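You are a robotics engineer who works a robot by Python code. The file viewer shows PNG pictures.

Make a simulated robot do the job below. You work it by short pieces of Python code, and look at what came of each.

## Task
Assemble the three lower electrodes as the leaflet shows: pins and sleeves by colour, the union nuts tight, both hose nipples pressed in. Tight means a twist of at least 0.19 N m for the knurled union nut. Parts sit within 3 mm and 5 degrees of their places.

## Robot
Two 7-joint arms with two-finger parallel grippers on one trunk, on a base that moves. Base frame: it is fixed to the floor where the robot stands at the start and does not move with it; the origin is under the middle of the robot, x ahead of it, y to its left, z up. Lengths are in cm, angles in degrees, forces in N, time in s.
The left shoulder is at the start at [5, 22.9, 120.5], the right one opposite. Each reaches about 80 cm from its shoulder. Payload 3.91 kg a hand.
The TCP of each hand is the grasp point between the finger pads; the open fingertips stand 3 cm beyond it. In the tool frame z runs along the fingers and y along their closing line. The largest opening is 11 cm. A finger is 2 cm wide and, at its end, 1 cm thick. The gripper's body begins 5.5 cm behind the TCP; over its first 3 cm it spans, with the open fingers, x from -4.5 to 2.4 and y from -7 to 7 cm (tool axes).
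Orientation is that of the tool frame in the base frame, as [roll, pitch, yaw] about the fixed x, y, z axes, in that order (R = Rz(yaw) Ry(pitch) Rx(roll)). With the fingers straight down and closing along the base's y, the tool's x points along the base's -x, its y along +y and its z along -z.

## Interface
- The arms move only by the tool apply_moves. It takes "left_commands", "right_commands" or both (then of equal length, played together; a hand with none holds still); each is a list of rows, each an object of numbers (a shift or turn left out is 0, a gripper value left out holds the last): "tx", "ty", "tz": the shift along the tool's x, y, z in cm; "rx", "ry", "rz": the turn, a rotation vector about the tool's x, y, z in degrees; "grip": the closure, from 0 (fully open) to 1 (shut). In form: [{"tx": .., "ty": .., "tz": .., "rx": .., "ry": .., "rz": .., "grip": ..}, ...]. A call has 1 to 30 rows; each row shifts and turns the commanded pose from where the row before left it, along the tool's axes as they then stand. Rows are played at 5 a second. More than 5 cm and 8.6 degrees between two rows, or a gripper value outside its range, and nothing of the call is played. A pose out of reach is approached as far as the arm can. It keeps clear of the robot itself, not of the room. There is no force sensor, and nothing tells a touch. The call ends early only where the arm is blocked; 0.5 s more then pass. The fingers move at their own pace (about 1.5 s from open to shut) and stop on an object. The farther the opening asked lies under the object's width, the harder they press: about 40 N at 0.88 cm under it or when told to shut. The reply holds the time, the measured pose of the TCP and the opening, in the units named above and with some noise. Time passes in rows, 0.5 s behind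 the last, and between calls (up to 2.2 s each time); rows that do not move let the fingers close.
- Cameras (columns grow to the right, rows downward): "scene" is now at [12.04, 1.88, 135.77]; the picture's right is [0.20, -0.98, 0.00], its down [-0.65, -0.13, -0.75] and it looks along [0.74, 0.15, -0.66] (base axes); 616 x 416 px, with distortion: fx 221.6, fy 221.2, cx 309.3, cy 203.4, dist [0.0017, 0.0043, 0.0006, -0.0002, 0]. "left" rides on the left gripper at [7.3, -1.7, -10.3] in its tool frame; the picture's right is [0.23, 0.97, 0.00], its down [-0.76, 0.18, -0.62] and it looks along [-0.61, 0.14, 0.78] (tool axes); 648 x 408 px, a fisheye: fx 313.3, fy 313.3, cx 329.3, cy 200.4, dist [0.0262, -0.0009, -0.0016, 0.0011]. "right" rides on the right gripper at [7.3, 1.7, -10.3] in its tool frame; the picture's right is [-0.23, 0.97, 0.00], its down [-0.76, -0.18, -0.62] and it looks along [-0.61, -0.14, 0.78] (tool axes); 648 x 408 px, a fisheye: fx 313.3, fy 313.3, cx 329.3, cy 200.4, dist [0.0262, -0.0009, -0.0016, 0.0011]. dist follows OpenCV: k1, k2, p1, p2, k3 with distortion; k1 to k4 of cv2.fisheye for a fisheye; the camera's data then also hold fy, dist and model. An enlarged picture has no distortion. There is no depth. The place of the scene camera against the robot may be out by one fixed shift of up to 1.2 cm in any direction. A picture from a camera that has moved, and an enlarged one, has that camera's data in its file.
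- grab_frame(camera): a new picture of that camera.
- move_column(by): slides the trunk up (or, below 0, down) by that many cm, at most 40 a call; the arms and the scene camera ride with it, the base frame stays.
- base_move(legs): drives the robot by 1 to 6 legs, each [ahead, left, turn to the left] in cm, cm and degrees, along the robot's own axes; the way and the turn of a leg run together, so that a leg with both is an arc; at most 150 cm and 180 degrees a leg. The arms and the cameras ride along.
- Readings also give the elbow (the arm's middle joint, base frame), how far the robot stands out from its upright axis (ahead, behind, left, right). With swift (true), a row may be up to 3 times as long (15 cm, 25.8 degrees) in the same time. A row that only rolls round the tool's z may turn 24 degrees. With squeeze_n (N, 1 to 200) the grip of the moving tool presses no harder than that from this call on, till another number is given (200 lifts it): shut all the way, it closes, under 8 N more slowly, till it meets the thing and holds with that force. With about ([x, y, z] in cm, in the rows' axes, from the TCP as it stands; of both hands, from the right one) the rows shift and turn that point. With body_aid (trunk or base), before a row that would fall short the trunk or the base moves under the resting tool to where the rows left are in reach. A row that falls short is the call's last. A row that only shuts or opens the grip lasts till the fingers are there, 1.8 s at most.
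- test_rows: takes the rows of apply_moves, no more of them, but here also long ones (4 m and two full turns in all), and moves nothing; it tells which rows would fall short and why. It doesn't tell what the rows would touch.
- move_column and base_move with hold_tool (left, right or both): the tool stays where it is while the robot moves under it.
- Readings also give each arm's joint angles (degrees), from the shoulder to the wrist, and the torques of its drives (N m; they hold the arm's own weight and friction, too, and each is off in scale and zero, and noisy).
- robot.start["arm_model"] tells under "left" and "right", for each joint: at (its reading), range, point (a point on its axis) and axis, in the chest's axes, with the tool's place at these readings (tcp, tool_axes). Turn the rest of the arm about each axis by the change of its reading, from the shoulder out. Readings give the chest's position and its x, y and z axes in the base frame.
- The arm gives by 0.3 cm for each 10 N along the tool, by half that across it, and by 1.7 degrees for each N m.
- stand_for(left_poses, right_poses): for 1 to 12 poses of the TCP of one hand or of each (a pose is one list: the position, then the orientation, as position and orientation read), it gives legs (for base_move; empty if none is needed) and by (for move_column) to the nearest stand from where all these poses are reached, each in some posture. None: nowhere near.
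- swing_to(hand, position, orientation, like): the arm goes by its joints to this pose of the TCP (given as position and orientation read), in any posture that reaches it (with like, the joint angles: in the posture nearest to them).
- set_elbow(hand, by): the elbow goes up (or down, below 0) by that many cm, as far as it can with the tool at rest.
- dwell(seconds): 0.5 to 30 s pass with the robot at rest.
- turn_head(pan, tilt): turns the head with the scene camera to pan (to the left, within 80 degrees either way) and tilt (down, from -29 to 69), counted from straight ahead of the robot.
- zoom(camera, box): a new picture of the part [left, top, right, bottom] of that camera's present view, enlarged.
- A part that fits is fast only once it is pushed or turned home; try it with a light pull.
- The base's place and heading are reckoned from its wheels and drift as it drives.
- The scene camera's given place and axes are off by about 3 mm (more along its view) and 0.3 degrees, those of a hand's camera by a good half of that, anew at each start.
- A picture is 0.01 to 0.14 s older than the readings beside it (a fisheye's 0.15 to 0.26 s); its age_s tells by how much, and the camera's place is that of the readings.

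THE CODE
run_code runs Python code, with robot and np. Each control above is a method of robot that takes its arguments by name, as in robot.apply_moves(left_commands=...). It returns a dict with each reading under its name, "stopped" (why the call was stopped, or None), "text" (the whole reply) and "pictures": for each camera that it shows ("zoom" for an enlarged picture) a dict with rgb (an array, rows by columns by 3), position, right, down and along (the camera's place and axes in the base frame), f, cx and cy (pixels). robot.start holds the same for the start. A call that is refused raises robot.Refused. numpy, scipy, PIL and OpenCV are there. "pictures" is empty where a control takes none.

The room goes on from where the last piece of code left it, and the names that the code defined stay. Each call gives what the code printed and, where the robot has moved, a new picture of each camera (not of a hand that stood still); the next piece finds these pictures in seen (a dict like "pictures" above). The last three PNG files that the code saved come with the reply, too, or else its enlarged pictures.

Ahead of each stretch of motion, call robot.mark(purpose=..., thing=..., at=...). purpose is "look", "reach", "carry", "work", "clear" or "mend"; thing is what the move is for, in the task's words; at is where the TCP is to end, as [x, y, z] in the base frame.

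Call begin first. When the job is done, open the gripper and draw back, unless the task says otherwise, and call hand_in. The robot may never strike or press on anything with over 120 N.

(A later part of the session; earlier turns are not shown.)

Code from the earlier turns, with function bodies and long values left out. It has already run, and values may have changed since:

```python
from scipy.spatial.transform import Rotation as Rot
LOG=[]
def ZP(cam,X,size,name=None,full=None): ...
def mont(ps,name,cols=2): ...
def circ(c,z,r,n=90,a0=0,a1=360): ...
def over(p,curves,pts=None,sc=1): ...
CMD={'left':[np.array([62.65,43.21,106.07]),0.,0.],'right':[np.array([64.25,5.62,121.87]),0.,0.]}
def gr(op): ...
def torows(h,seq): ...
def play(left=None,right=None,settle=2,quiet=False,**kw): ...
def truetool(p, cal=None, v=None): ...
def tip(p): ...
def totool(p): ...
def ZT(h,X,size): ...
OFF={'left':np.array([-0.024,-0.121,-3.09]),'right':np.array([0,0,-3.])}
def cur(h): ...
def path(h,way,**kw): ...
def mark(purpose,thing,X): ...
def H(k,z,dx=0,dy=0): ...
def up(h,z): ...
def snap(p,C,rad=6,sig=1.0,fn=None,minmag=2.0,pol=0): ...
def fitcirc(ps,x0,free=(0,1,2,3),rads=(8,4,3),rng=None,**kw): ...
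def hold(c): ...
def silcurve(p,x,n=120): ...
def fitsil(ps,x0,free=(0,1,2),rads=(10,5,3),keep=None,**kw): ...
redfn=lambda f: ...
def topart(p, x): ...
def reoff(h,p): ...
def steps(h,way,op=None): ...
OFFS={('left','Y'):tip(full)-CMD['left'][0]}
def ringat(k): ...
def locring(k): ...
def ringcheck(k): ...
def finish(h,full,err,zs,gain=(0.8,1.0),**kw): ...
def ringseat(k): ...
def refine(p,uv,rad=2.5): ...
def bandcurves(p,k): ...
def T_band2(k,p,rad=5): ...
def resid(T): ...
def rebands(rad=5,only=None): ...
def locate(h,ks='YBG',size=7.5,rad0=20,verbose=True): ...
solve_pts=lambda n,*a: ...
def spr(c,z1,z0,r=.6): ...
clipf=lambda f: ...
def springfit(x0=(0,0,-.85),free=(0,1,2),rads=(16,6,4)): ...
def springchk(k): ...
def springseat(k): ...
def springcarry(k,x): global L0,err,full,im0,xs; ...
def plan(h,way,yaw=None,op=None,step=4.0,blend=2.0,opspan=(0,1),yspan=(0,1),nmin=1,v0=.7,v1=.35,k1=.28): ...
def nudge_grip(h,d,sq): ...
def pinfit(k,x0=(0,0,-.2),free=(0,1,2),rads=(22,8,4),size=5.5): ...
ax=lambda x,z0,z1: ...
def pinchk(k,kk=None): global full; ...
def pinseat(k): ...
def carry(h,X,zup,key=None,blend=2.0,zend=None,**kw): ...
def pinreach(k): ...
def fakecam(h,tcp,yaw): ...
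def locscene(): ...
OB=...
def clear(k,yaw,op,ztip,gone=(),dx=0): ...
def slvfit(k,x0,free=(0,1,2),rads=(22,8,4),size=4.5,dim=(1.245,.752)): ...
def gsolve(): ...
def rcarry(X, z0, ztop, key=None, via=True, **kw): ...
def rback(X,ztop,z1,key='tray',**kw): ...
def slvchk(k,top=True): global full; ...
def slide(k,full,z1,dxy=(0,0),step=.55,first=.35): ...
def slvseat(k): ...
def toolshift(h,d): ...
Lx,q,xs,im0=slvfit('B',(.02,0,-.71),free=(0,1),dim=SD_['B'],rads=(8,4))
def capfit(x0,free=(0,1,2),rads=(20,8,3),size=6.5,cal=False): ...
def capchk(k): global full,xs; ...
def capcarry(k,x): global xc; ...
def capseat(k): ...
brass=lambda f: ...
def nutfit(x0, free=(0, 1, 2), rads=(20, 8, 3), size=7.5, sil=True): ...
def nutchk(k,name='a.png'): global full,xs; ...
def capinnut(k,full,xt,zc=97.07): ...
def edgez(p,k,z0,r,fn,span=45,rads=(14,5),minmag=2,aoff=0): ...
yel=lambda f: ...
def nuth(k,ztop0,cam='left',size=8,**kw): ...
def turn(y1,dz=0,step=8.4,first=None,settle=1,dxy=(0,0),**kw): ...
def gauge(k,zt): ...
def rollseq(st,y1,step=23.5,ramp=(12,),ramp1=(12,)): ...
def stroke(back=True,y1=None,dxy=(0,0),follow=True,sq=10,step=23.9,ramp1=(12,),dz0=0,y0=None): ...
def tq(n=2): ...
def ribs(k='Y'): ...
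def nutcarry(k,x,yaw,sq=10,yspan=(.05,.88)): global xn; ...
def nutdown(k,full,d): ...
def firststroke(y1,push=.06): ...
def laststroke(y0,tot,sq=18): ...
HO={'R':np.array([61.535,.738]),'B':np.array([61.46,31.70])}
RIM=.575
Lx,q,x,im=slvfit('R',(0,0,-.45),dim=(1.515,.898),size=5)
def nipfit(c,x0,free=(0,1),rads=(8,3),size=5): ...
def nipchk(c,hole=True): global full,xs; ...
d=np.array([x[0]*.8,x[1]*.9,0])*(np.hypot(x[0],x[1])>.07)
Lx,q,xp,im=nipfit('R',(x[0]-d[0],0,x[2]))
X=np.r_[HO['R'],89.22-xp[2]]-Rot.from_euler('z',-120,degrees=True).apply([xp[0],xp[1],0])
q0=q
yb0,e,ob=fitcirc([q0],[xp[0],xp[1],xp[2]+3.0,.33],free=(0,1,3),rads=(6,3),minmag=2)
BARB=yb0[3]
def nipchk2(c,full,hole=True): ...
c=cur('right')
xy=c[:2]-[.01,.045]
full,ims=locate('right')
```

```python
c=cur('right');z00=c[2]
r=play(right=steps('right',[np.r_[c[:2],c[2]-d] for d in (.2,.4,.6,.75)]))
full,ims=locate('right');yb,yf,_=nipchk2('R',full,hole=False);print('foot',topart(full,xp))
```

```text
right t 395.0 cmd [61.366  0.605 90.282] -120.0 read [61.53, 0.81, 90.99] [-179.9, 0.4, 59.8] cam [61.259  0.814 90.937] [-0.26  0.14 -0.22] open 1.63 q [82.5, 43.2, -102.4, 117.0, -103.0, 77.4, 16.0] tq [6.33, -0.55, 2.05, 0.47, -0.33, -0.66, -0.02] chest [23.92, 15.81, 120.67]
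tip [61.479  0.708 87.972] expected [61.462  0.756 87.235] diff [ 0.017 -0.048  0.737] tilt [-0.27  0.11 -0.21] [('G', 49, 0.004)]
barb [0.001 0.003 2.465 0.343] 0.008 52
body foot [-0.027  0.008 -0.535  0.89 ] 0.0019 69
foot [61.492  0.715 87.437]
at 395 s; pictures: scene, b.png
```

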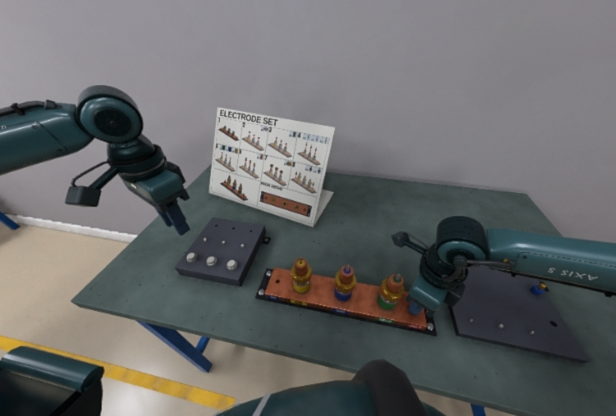

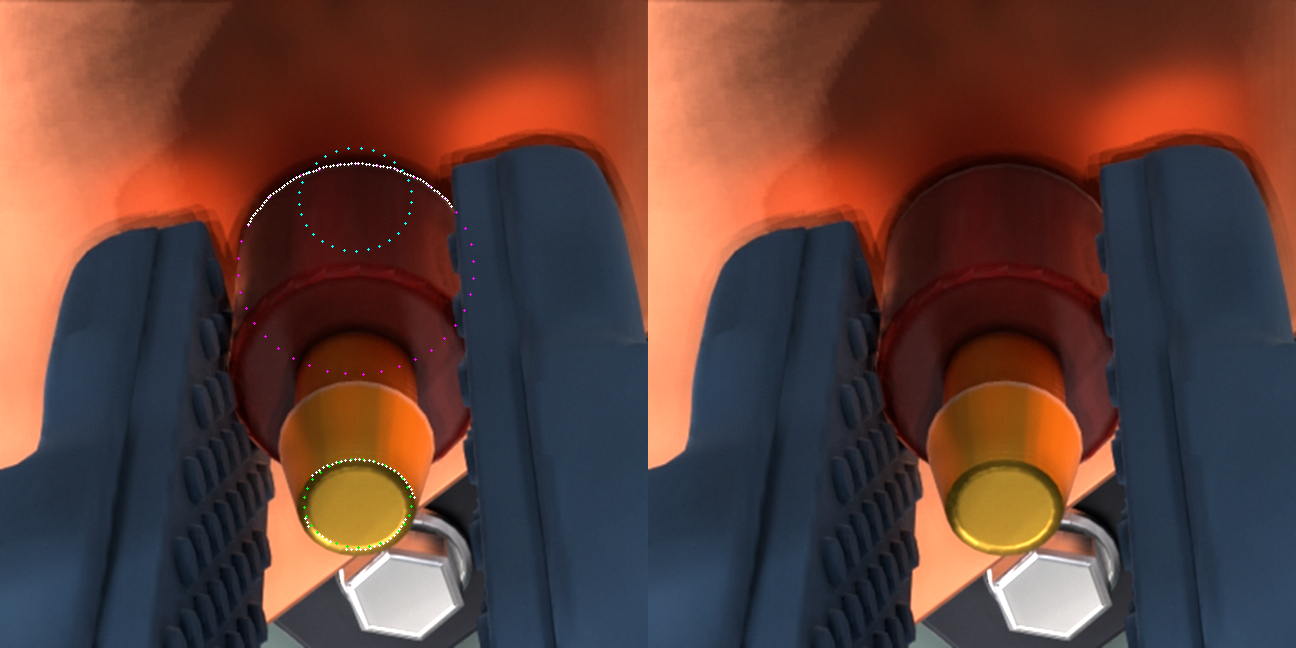

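```python
am=robot.start['arm_model']['right'];print(type(am),list(am.keys()) if isinstance(am,dict) else am[0]);print(am)
print([k for k in LOG[-1].keys()])
```

```text
<class 'dict'> ['at', 'range', 'point', 'axis', 'slides', 'tcp', 'tool_axes']
{'at': [126.57, 30.41, -98.59, 98.57, -57.52, 95.69, -112.51], 'range': [[-66.0, 170.0], [-23.0, 147.0], [-147.0, 147.0], [2.0, 144.0], [-164.0, 164.0], [-115.0, 115.0], [-172.0, 172.0]], 'point': [[5.0, -16.46, 0.0], [5.0, -22.9, 0.0], [11.44, -27.61, 4.78], [27.45, -36.89, 16.29], [32.64, -28.81, 18.31], [40.44, -10.07, 20.34], [40.44, -10.07, 14.84]], 'axis': [[0.0, -1.0, 0.0], [0.5958, 0.0, -0.8031], [0.6927, -0.5062, 0.5138], [-0.5284, 0.1289, 0.8392], [0.3823, 0.9187, 0.0996], [-0.9232, 0.3842, -0.0005], [0.0006, 0.0003, -1.0]], 'slides': [False, False, False, False, False, False, False], 'tcp': [40.45, -10.07, 1.34], 'tool_axes': [[-1.0, 0.0015, -0.0006], [0.0015, 1.0, 0.0003], [0.0006, 0.0003, -1.0]]}
['stopped', 'text', 'clock', 'left_position', 'left_orientation', 'left_opening', 'left_joint angles', 'left_joint torques', 'left_elbow', 'right_position', 'right_orientation', 'right_opening', 'right_joint angles', 'right_joint torques', 'right_elbow', "right joints allow a turn about the tool's z of", 'trunk travel left (down, up)', 'robot x, y, heading', 'stands out', 'chest position', 'chest axes', 'head pan, tilt', 'pictures']
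at 395 s; pictures: none, as the robot has not moved
```

```python
def jac(r):
    q=np.array(r['right_joint angles']);P=np.array(am['point'],float);A=np.array(am['axis'],float);t=np.array(am['tcp'],float)
    for i in range(7):
        R=Rot.from_rotvec(A[i]*np.radians(q[i]-am['at'][i])).as_matrix()
        P[i+1:]=(P[i+1:]-P[i])@R.T+P[i];A[i+1:]=A[i+1:]@R.T;t=R@(t-P[i])+P[i]
    tp=t-[0,0,2.5]
    return np.array([np.cross(A[i],(tp-P[i])/100) for i in range(7)]),t
def force(r,r0):
    J,t=jac(r);d=np.array(r['right_joint torques'])-np.array(r0['right_joint torques']);W=1/np.array([.4,.4,.3,.3,.08,.08,.05])
    f=np.linalg.lstsq(J*W[:,None],d*W,rcond=None)[0];print('force by the hand',np.round(f,1),'resid',np.round(d-J@f,2));return f
rfree=LOG[-3];print(rfree['right_position'],jac(rfree)[1]+np.array(rfree['chest position']))
force(LOG[-2],rfree);force(LOG[-1],rfree);
```

```text
[61.62, 0.73, 92.92] [61.549  0.974 92.822]
force by the hand [-0.7 -0.4  0.3] resid [ 0.34  0.43 -0.25  0.16  0.   -0.04  0.02]
force by the hand [  1.2   2.2 -14.6] resid [ 0.54  0.08 -0.47  0.53 -0.05 -0.02 -0.  ]
at 395 s; pictures: none, as the robot has not moved
```

```python
c=cur('right')
r=play(right=steps('right',[np.r_[c[:2],c[2]-d] for d in (.2,.4,.55)]));force(r,rfree)
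full,ims=locate('right');yb,yf,_=nipchk2('R',full,hole=False);print('foot',topart(full,xp))
```

```text
right t 396.1 cmd [61.366  0.605 89.732] -120.0 read [61.52, 0.8, 90.98] [179.9, 0.0, 59.6] cam [61.43   0.683 91.026] [-0.09 -0.13 -0.2 ] open 1.63 q [82.3, 43.4, -102.3, 117.1, -103.3, 77.1, 16.0] tq [2.66, -0.5, -0.37, -0.39, -0.57, -1.22, -0.05] chest [23.94, 15.97, 120.73]
force by the hand [  3.    4.4 -26.8] resid [ 0.27  0.66 -0.3   0.63 -0.05 -0.05 -0.03]
tip [61.504  0.712 88.005] expected [61.462  0.756 86.685] diff [ 0.042 -0.044  1.32 ] tilt [-0.09 -0.12 -0.2 ] [('G', 49, 0.004)]
barb [ 0.011 -0.021  2.465  0.343] 0.0083 57
body foot [-0.023  0.004 -0.535  0.89 ] 0.0022 71
foot [61.519  0.721 87.47 ]
at 396 s; pictures: scene, b.png
```

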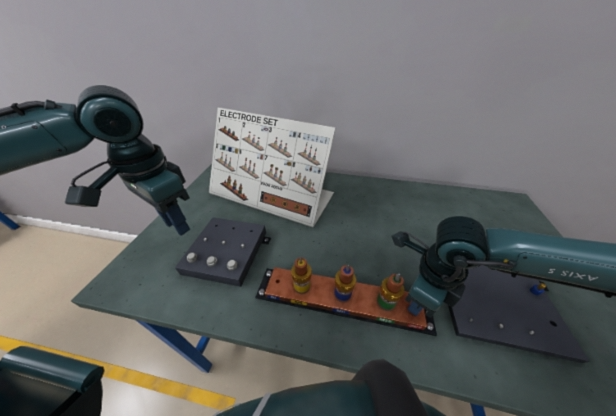

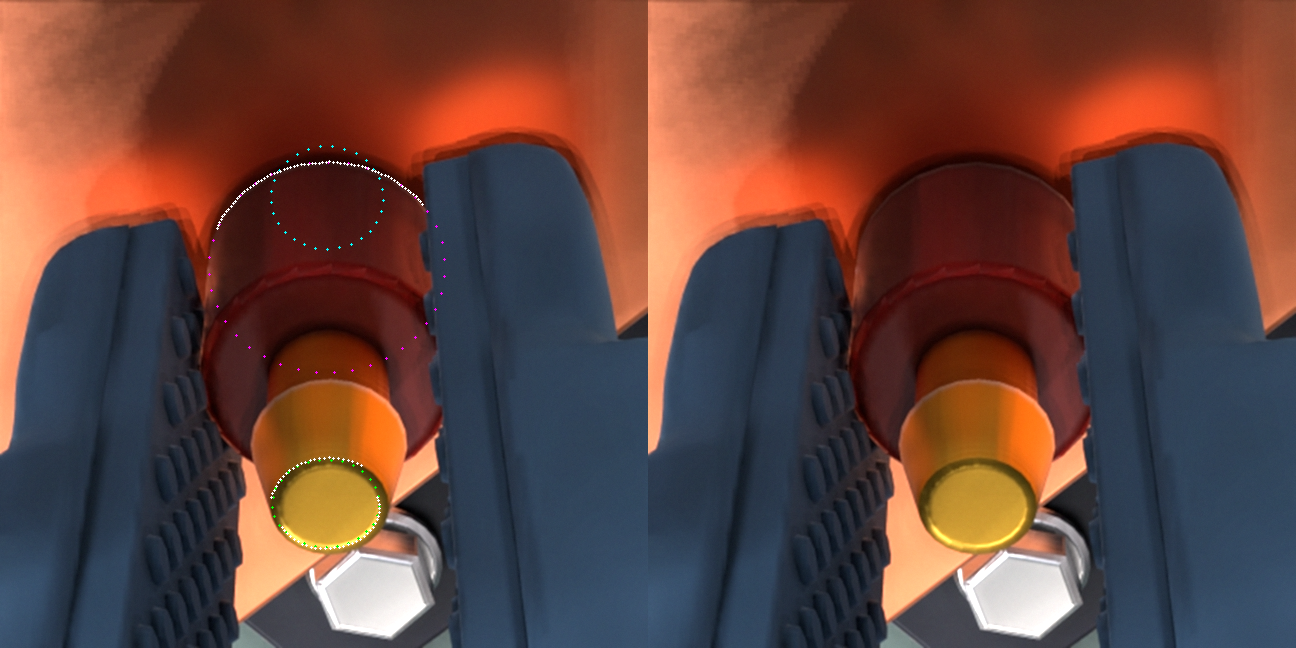

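```python
p,y,g=CMD['right'];mark('work','red hose nipple',np.r_[cur('right')[:2],88.1])
r=play(right=[(np.r_[p[:2],z],y,g) for z in (90.1,90.5,90.8,91.0,91.15)]);force(r,rfree)
full,ims=locate('right');yb,yf,_=nipchk2('R',full,hole=False);print('foot',topart(full,xp))
```

```text
right t 397.6 cmd [61.366  0.605 91.15 ] -120.0 read [61.53, 0.8, 90.98] [180.0, 0.0, 59.6] cam [61.442  0.684 91.02 ] [-0.02 -0.02 -0.18] open 1.63 q [82.3, 43.6, -102.2, 117.5, -103.3, 77.2, 16.2] tq [11.87, 1.0, 7.35, 1.5, 0.09, 0.12, -0.09] chest [24.08, 15.81, 120.68]
force by the hand [-1.2 -1.   6.7] resid [-0.07  0.88  0.06  0.01  0.03 -0.05 -0.07]
tip [61.511  0.709 88.034] expected [61.462  0.756 88.103] diff [ 0.048 -0.047 -0.07 ] tilt [-0.01 -0.02 -0.18] [('G', 49, 0.004)]
barb [-0.006  0.001  2.465  0.343] 0.0088 54
body foot [-0.017  0.004 -0.535  0.89 ] 0.0018 72
foot [61.525  0.719 87.498]
at 398 s; pictures: scene, b.png
```

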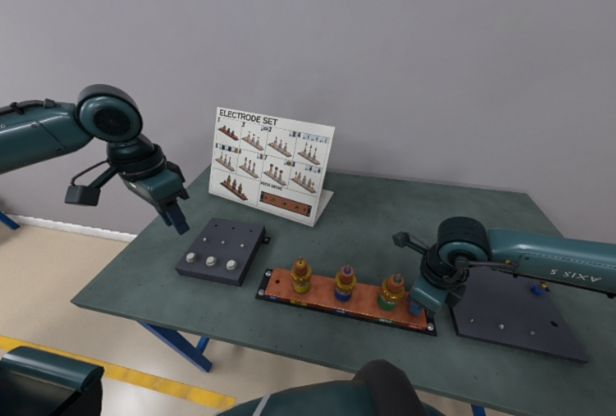

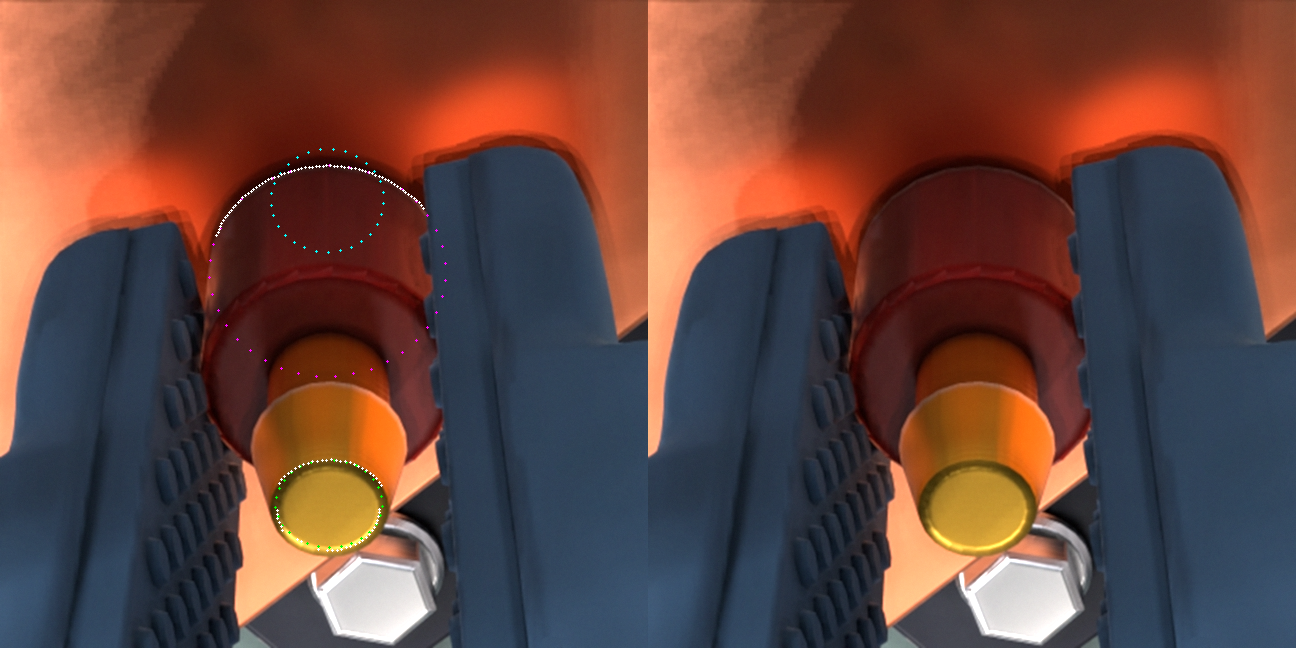

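```python
p,y,g=CMD['right']
r=play(right=[(np.r_[p[:2],91.28],y,g)]);force(r,rfree)
full,ims=locate('right');yb,yf,_=nipchk2('R',full,hole=False);print('foot',topart(full,xp))
```

```text
right t 398.3 cmd [61.366  0.605 91.28 ] -120.0 read [61.56, 0.84, 91.45] [-179.7, 0.1, 59.9] cam [61.266  0.743 91.408] [ 0.14  0.12 -0.18] open 1.63 q [82.7, 43.7, -101.9, 117.6, -102.6, 77.5, 15.9] tq [10.93, 0.43, 6.32, 0.74, -0.09, -0.02, -0.04] chest [24.05, 15.81, 120.7]
force by the hand [-0.2 -0.5  2.1] resid [ 0.13  0.36 -0.03 -0.21  0.04 -0.03 -0.02]
tip [61.513  0.715 88.403] expected [61.462  0.756 88.233] diff [ 0.05  -0.041  0.17 ] tilt [ 0.14  0.07 -0.18] [('G', 50, 0.004)]
barb [-0.004  0.008  2.465  0.343] 0.0088 52
body foot [ 0.006 -0.004 -0.535  0.89 ] 0.0038 68
foot [61.526  0.727 87.867]
at 398 s; pictures: scene, right, b.png
```

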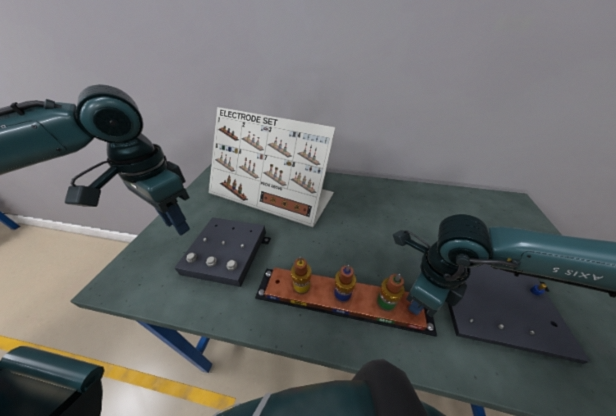

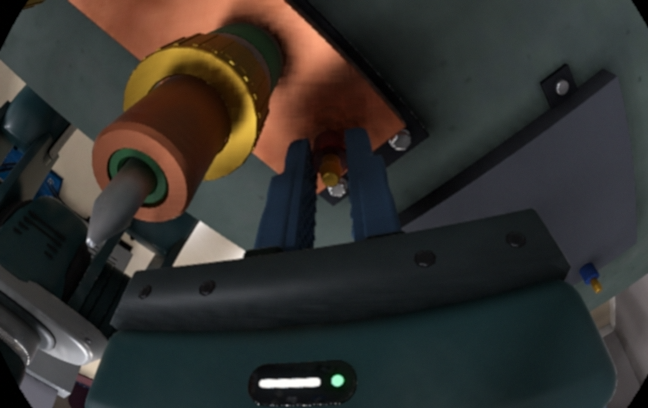

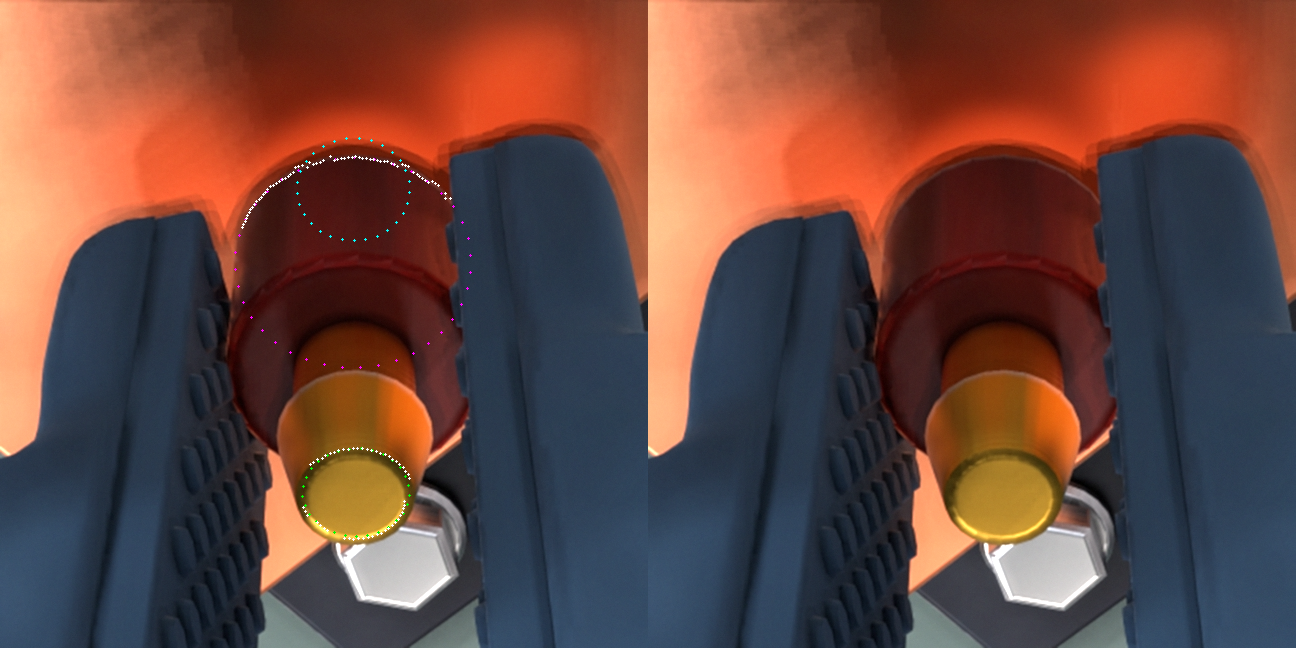

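```python
reoff('right',full);c=cur('right');mark('mend','red hose nipple',np.r_[c[:2],88.9-xp[2]])
r=play(right=steps('right',[np.r_[c[:2],z-xp[2]] for z in (88.15,88.5,88.8,88.9)]));rfree=r
full,ims=locate('right');yb,yf,yh=nipchk2('R',full);print('foot',topart(full,xp))
```

```text
right t 399.6 cmd [61.366  0.605 92.313] -120.0 read [61.57, 0.78, 92.46] [-179.7, 0.0, 59.9] cam [61.328  0.81  92.383] [ 0.13  0.18 -0.17] open 1.63 q [83.7, 44.0, -101.0, 118.2, -101.3, 78.6, 16.0] tq [10.6, 0.69, 5.92, 1.07, -0.04, -0.04, -0.03] chest [24.04, 15.81, 120.69]
tip [61.505  0.76  89.409] expected [61.513  0.715 89.435] diff [-0.007  0.045 -0.026] tilt [ 0.13  0.14 -0.16] [('G', 50, 0.004)]
barb [ 0.013 -0.016  2.465  0.343] 0.0051 45
body foot [ 0.003 -0.005 -0.535  0.89 ] 0.006 69
hole [ 0.052 -0.005 -1.959  0.575] 0.008 63 expected [ 0.012  0.029 -1.959] nipple-hole (base) [0.044 0.053 0.   ]
foot [61.518  0.771 88.874]
at 400 s; pictures: scene, right, b.png
```

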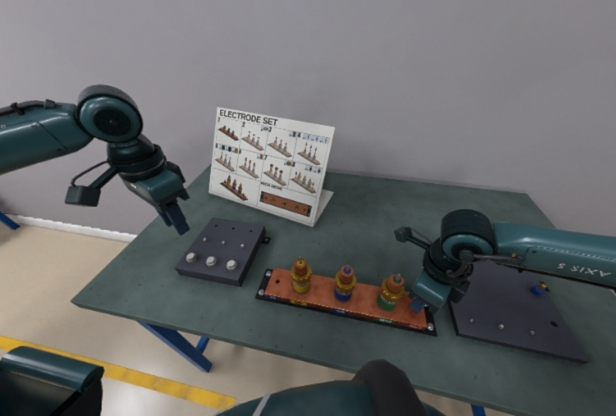

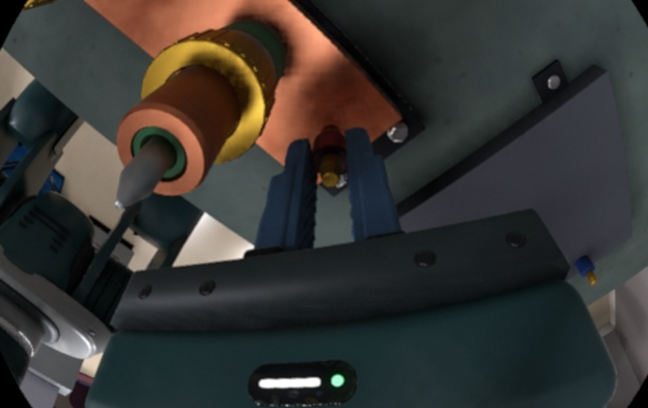

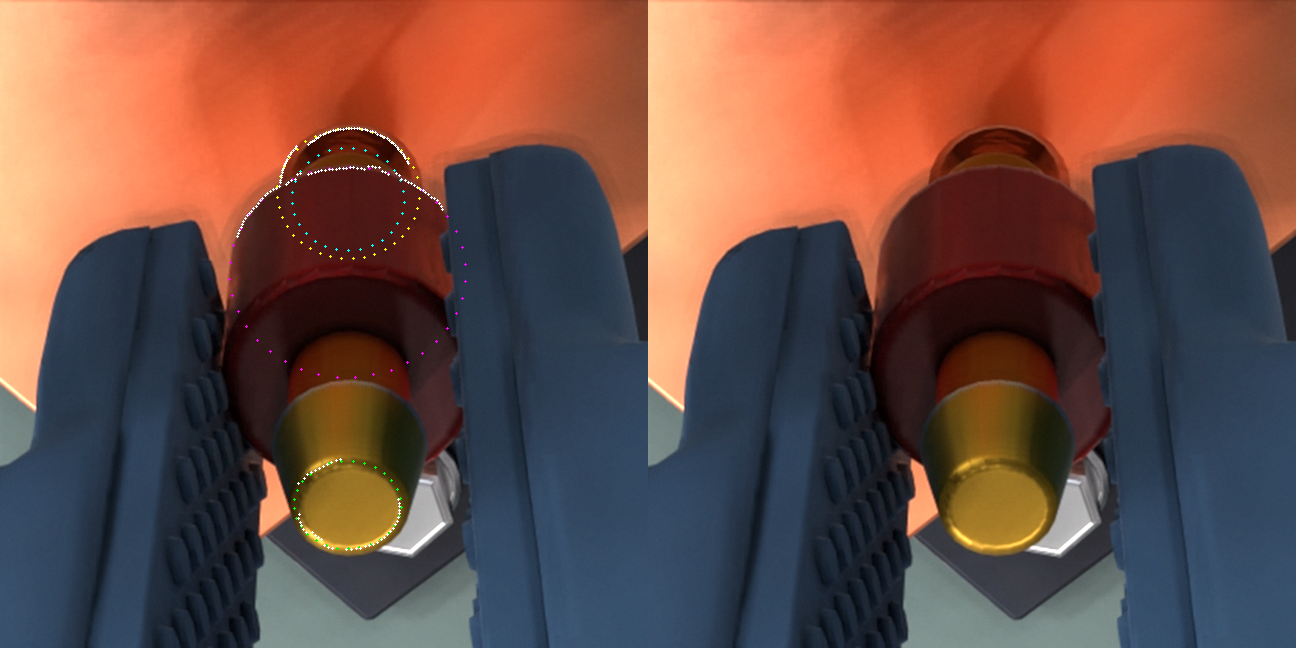

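```python
p,y,g=CMD['right'];xy=p[:2]+[0,-.01];mark('work','red hose nipple',np.r_[cur('right')[:2],88.0])
r=play(right=[(np.r_[xy,z],y,g) for z in (92.15,91.95,91.7,91.45,91.2,90.95,90.7,90.4,90.1,89.85,89.73)]);f=force(r,rfree)
full,ims=locate('right');zp=topart(full,xp)[2];print('foot pressed',topart(full,xp))
if zp<87.55:
    r=play(right=[(np.r_[xy,z],y,g) for z in (90.1,90.5,90.8,90.98,91.07)]);force(r,rfree)
    full,ims=locate('right');print('foot pulled',topart(full,xp))
yb,yf,_=nipchk2('R',full,hole=False)
```

```text
right t 402.3 cmd [61.366  0.595 89.73 ] -120.0 read [61.64, 0.72, 91.06] [179.9, 0.0, 59.7] cam [61.372  0.78  90.952] [-0.04 -0.13 -0.29] open 1.63 q [83.0, 43.3, -103.0, 117.1, -103.0, 76.6, 16.1] tq [3.65, -0.45, -0.19, -0.98, -0.76, -1.26, -0.01] chest [23.97, 15.83, 120.61]
force by the hand [  4.6   4.6 -27.4] resid [ 0.52 -0.08 -0.4   0.28 -0.03 -0.01  0.02]
tip [61.49   0.713 87.991] expected [61.513  0.705 86.853] diff [-0.023  0.007  1.139] tilt [-0.04 -0.14 -0.28] [('G', 49, 0.004)]
foot pressed [61.505  0.722 87.456]
right t 403.8 cmd [61.366  0.595 91.07 ] -120.0 read [61.65, 0.72, 91.06] [-180.0, -0.1, 59.7] cam [61.331  0.75  90.992] [ 0.13  0.04 -0.29] open 1.63 q [83.0, 43.5, -102.9, 117.5, -103.0, 76.7, 16.3] tq [11.39, 0.44, 6.66, 1.05, -0.11, 0.13, -0.03] chest [24.02, 15.81, 120.58]
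force by the hand [ 0.1 -0.7  2.7] resid [-0.13 -0.48  0.09 -0.04 -0.01  0.03  0.  ]
tip [61.5    0.713 88.01 ] expected [61.513  0.705 88.193] diff [-0.013  0.007 -0.183] tilt [ 0.12  0.01 -0.29] [('G', 49, 0.004)]
foot pulled [61.513  0.724 87.474]
barb [-0.006 -0.012  2.465  0.343] 0.0101 55
body foot [-0.012  0.004 -0.535  0.89 ] 0.0021 72
at 404 s; pictures: scene, right, b.png
```

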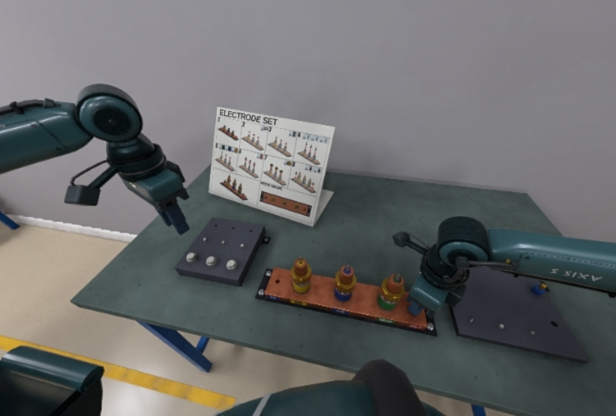

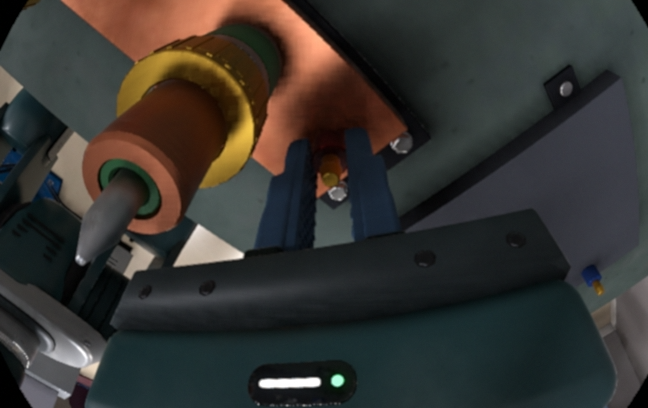

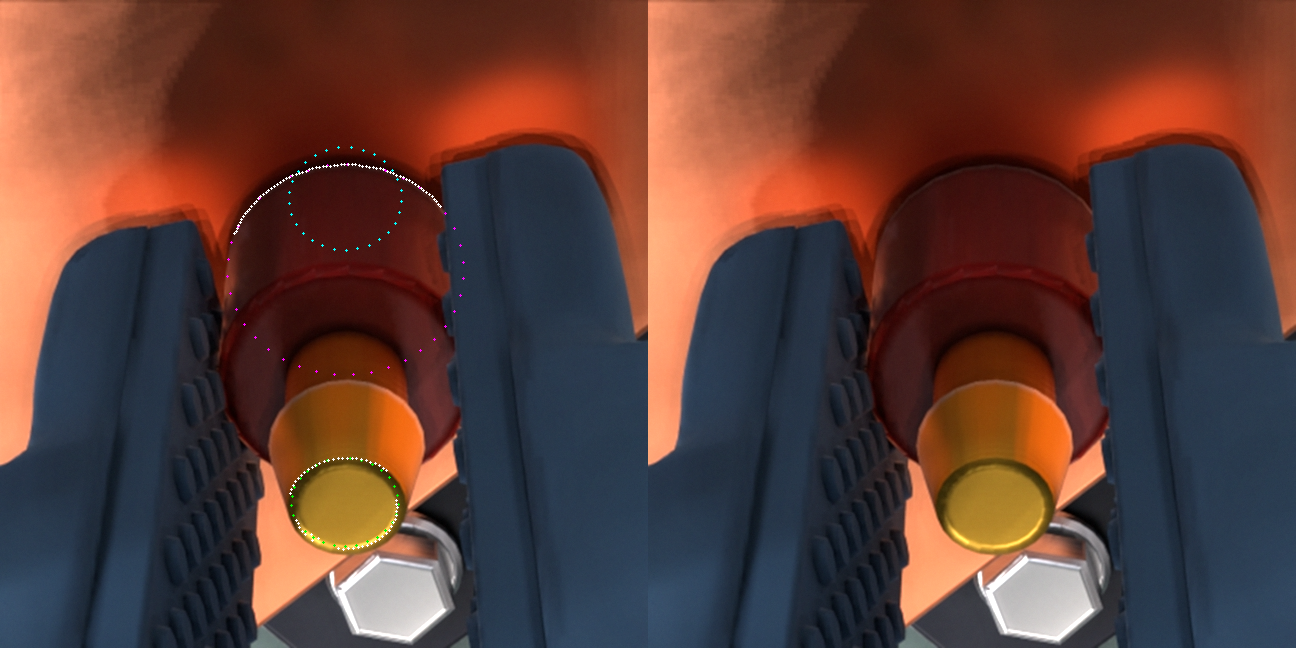

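```python
mark('clear','red hose nipple',up('right',93))
p,y,g=CMD['right']
r=play(right=[(p,y,gr(3.0))],settle=1,quiet=True)
full,ims=locate('right');reoff('right',full)
Lx=ZT('right',[0,0,.2],4.6);q=totool(Lx)
yf,e,o2=fitcirc([q],[0,0,87.46-tip(full)[2],.89],free=(0,1),rads=(12,5,3),rng=(115,235),minmag=1.);print('released foot',topart(full,yf),e)
im0=over(q,[circ(yf,yf[2],.89,40),circ(yf,yf[2]+3,BARB,30)])
X=np.r_[OB['nipB'][:2],87.0]+[-.02,0,0];mark('reach','blue hose nipple',X)
seq=rback(X,93.5,92.5,yaw=-30,yspan=(.17,.83),ymax=8,blend=2)
print(len(seq),max(abs(r['rz']) for r in torows('right',seq)))
play(right=seq)
Lx,q,x,im=slvfit('B',(0,0,-.45),dim=(1.515,.898),size=5);mont([im,im0,ZP('scene',np.r_[HO['R'],88.7],6)],'a.png',3)
```

```text
tip [61.51   0.722 88.136] expected [61.513  0.705 88.193] diff [-0.003  0.017 -0.056] tilt [ 0.03 -0.06 -0.3 ] [('G', 50, 0.005)]
released foot [61.501  0.726 87.46 ] 0.0017461772444400392
22 7.942330593021843
right t 409.5 cmd [ 71.597 -27.275  90.02 ] -30.0 read [71.52, -27.28, 90.17] [-179.8, -0.1, 149.5] cam [ 71.309 -27.204  90.068] [-0.02  0.26 -0.48] open 3.06 q [82.4, 64.5, -100.5, 82.4, -91.0, 72.6, -131.2] tq [10.47, 1.74, 6.24, 0.24, -0.01, 0.0, 0.01] chest [24.06, 15.85, 120.47]
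part in hand [ 0.115  0.045 -0.617  1.515  0.898] 0.0036 87
at 410 s; pictures: scene, right, a.png
```

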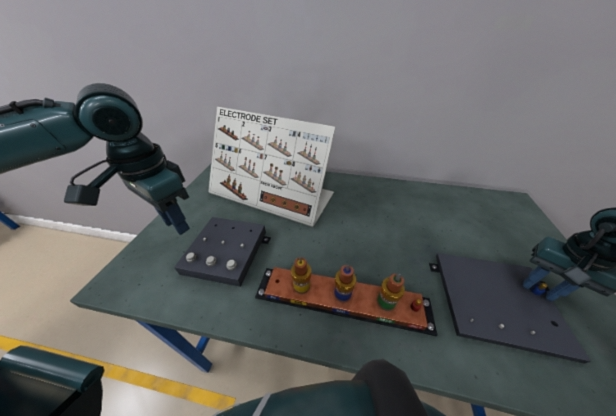

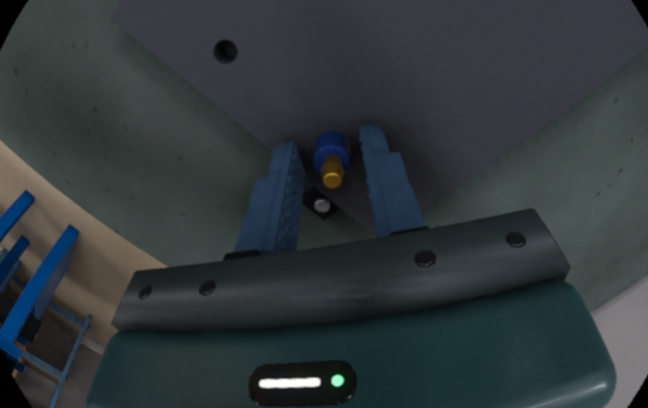

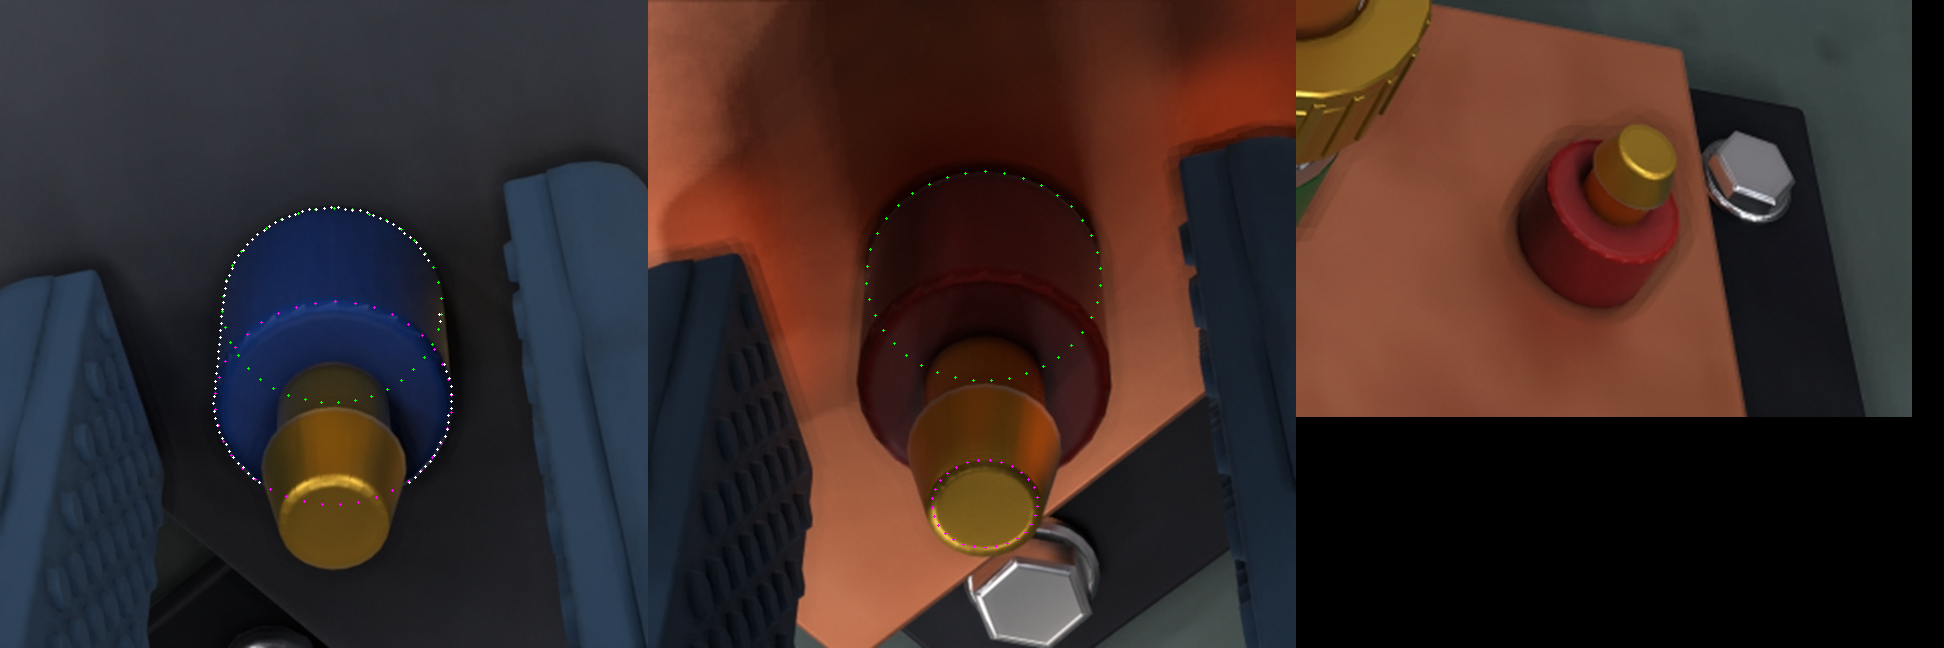

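```python
d=np.array([.08,.04,-.07])
nudge_grip('right',toolshift('right',d),40)
Lx,q,xp,im=nipfit('B',(x[0]-d[0],0,x[2]-d[2]),free=(0,1,2))
yb0,e,ob=fitcirc([q],[xp[0],xp[1],xp[2]+3.0,BARB],free=(0,1),rads=(6,3),minmag=2);print('barb',yb0)
OFFS['right','IN']=np.array([.24,.08,-3.12])
X=np.r_[HO['B'],89.15-xp[2]]-Rot.from_euler('z',58,degrees=True).apply([xp[0],xp[1],0])
seqB=rcarry(X,92.5,102.7,'IN',yaw=58,yspan=(.12,.72),blend=2.0,ymax=8)
print(len(seqB),max(abs(r['rz']) for r in torows('right',seqB)))
for s in seqB[-16:]: print(s[0]+OFF['right'],round(s[1],1))
rows=torows('right',seqB[1::2]+[seqB[-1],(seqB[-1][0]-[0,0,3],58,1.0)])
print(robot.test_rows(right_commands=rows)['text']);mont([im],'a.png',1)
```

```text
opening 1.63
part in hand [ 0.058 -0.012 -0.518  1.515  0.898] 0.0046 55
barb [ 0.025 -0.036  2.482  0.343]
28 7.265210330239398
[ 65.276   9.488 102.7  ] 34.5
[ 64.606  13.341 102.7  ] 41.7
[ 63.936  17.193 102.7  ] 49.0
[ 63.265  21.046 102.7  ] 56.3
[ 62.595  24.898 102.7  ] 58.0
[ 61.925  28.751 102.7  ] 58.0
[ 61.423  31.631 101.103] 58.0
[61.419 31.657 98.111] 58.0
[61.419 31.657 95.835] 58.0
[61.419 31.657 94.104] 58.0
[61.419 31.657 92.787] 58.0
[61.419 31.657 91.786] 58.0
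[61.419 31.657 91.024] 58.0
[61.419 31.657 90.445] 58.0
[61.419 31.657 90.006] 58.0
[61.419 31.657 89.668] 58.0
every row is in reach
at 410 s; pictures: scene, right, a.png
```

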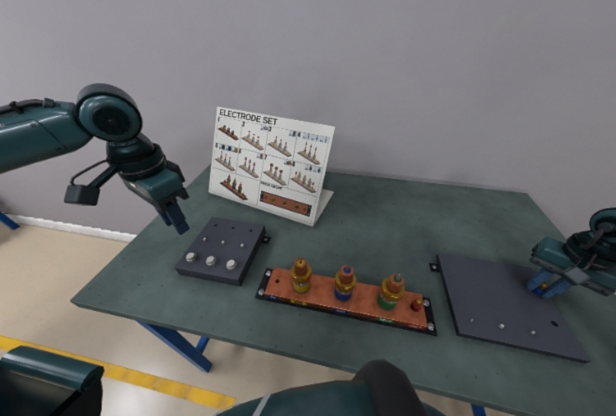

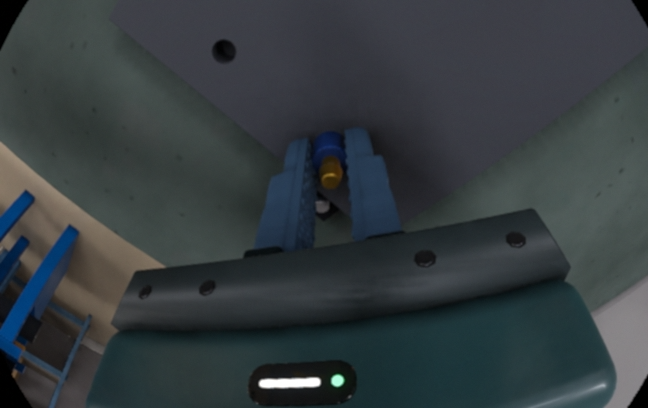

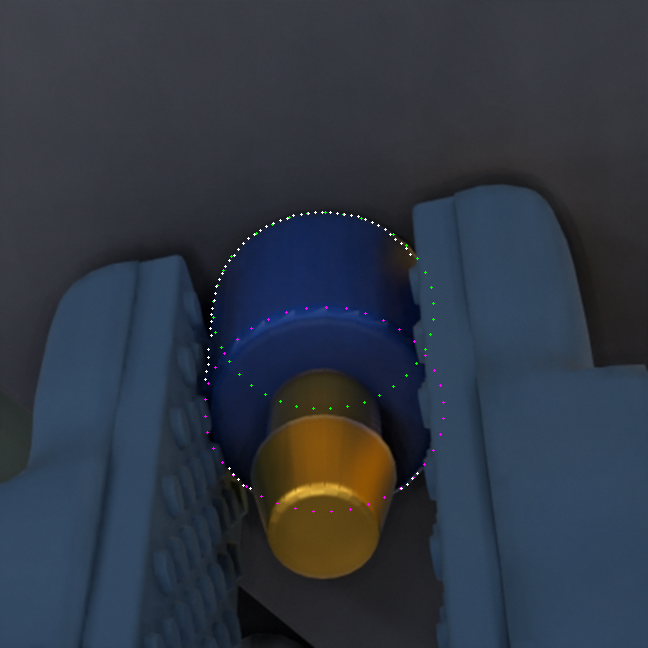

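```python
mark('carry','blue hose nipple',X)
r=play(right=seqB);rfree=r
full,ims=locate('right');yb,yf,yh=nipchk2('B',full);print('foot',topart(full,xp),topart(full,xp)[:2]-HO['B'])
mont([ZP('scene',np.r_[HO['B'],91],14),ZP('left',np.r_[HO['B'],88.5],5)],'a.png',2)
```

```text
right t 416.5 cmd [61.179 31.577 92.788] 58.0 read [61.47, 31.71, 92.77] [-180.0, -0.1, -122.1] cam [61.377 31.795 92.732] [ 0.07  0.04 -0.05] open 1.63 q [85.3, -14.3, -101.5, 73.1, -91.4, 78.8, -150.0] tq [12.14, -0.65, 6.36, 0.3, 0.03, 0.04, 0.01] chest [24.06, 15.85, 120.43]
tip [61.549 31.647 89.778] expected [61.419 31.657 89.668] diff [ 0.13 -0.01  0.11] tilt [ 0.02 -0.01 -0.06] [('Y', 50, 0.004)]
barb [ 0.056 -0.031  2.482  0.343] 0.0068 32
body foot [ 0.054 -0.011 -0.518  0.89 ] 0.0034 72
hole [ 0.048  0.104 -2.328  0.575] 0.0064 60 expected [-0.003  0.104 -2.328] nipple-hole (base) [ 0.104 -0.053  0.   ]
foot [61.591 31.69  89.26 ] [ 0.131 -0.01 ]
at 417 s; pictures: scene, right, b.png, a.png
```

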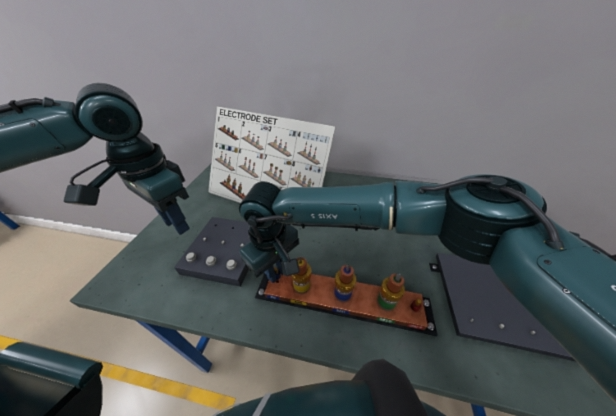

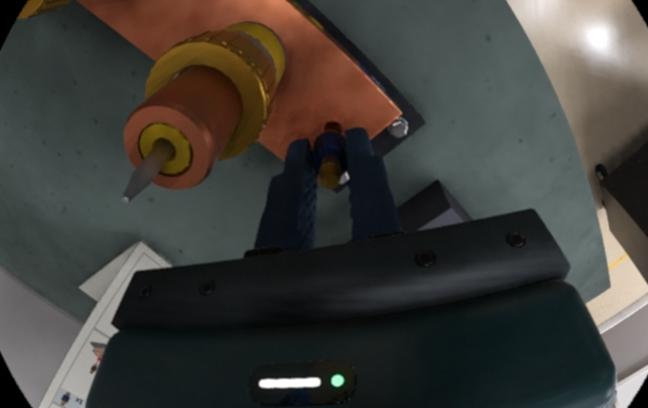

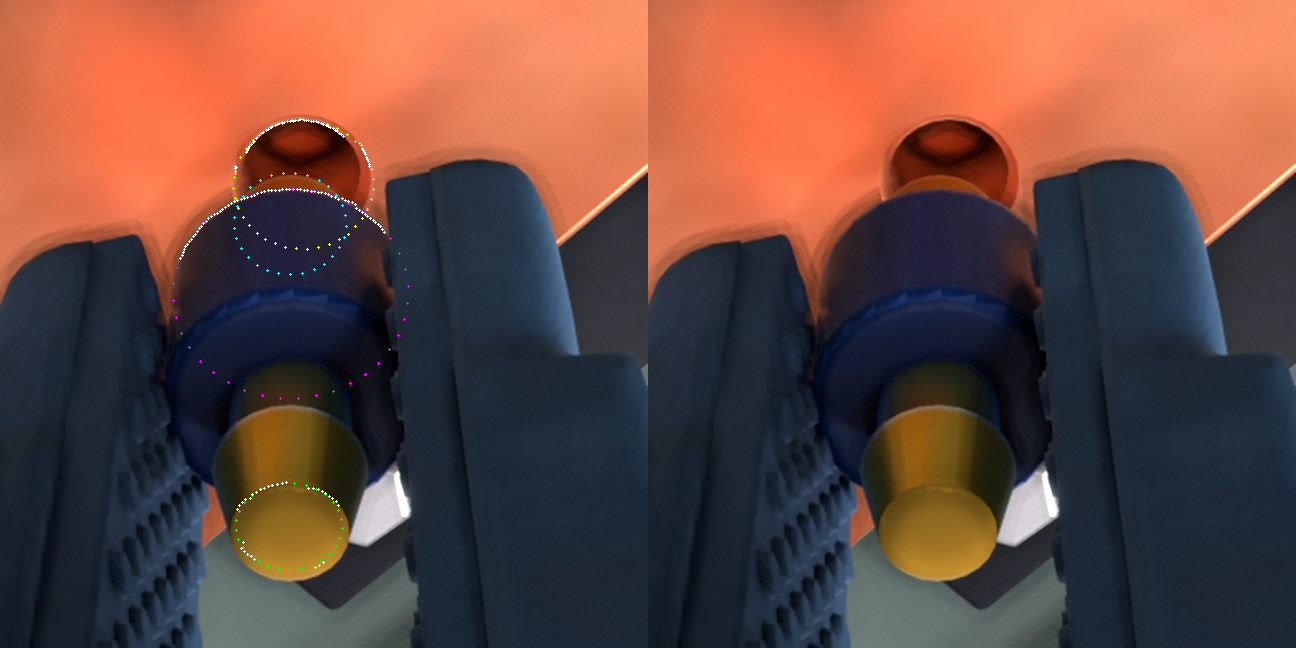

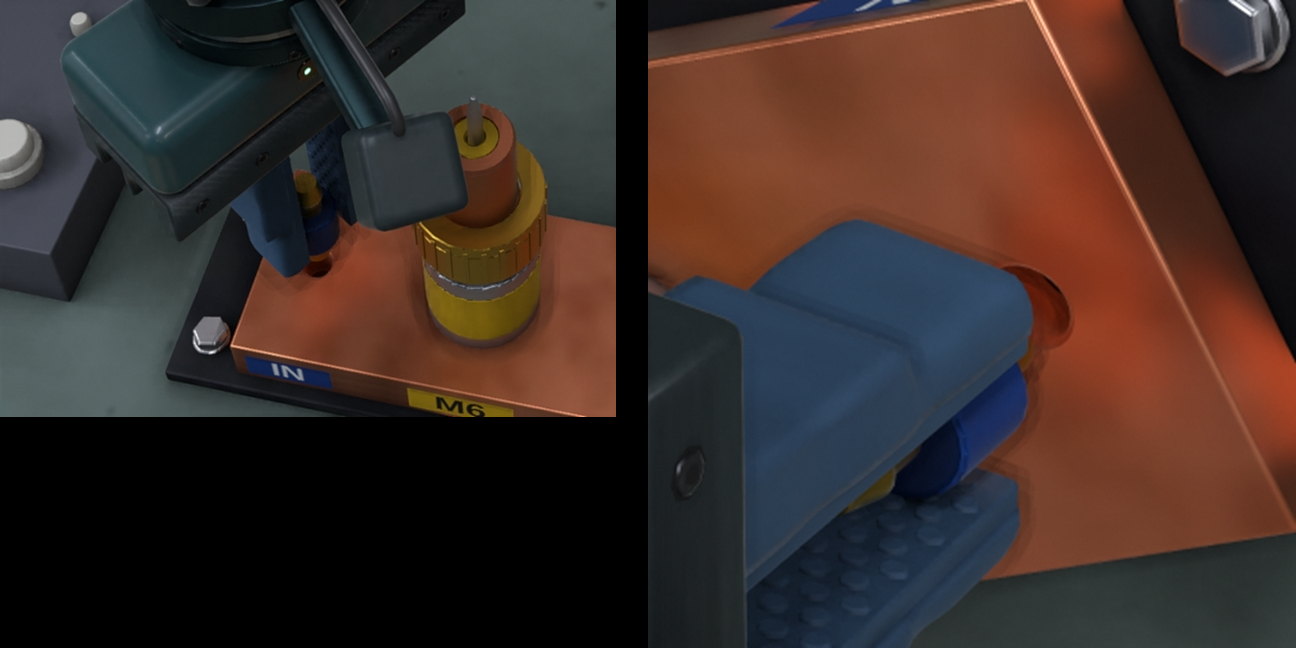

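```python
reoff('right',full);c=cur('right');xy=c[:2]-[.115,-.03]
mark('work','blue hose nipple',np.r_[xy,87.45-xp[2]])
r=play(right=steps('right',[np.r_[xy,z-xp[2]] for z in (89.15,88.95,88.75,88.55,88.35,88.1,87.85,87.65)]));force(r,rfree)
full,ims=locate('right');yb,yf,_=nipchk2('B',full,hole=False);print('foot',topart(full,xp))
mont([ZP('scene',np.r_[HO['B'],88.5],5),ZP('left',np.r_[HO['B'],88.2],5)],'a.png',2)
```

```text
right t 418.6 cmd [61.064 31.607 91.177] 58.0 read [61.37, 31.86, 91.29] [-179.9, 0.2, -122.0] cam [61.097 31.699 91.34 ] [-0.06 -0.05 -0.08] open 1.63 q [83.8, -14.6, -102.9, 72.5, -92.5, 77.3, -149.9] tq [10.54, -1.8, 5.54, 1.06, 0.55, 0.19, -0.02] chest [24.08, 15.86, 120.43]
force by the hand [-2.6 -0.5 -2.5] resid [ 0.03 -0.43 -0.05 -0.09 -0.02  0.02 -0.03]
tip [61.428 31.688 88.321] expected [61.434 31.677 88.168] diff [-0.006  0.011  0.153] tilt [-0.06 -0.15 -0.08] [('Y', 50, 0.005)]
barb [ 0.06  -0.034  2.482  0.343] 0.0077 36
body foot [ 0.064 -0.011 -0.518  0.89 ] 0.0052 72
foot [61.471 31.73  87.803]
at 419 s; pictures: scene, right, b.png, a.png
```

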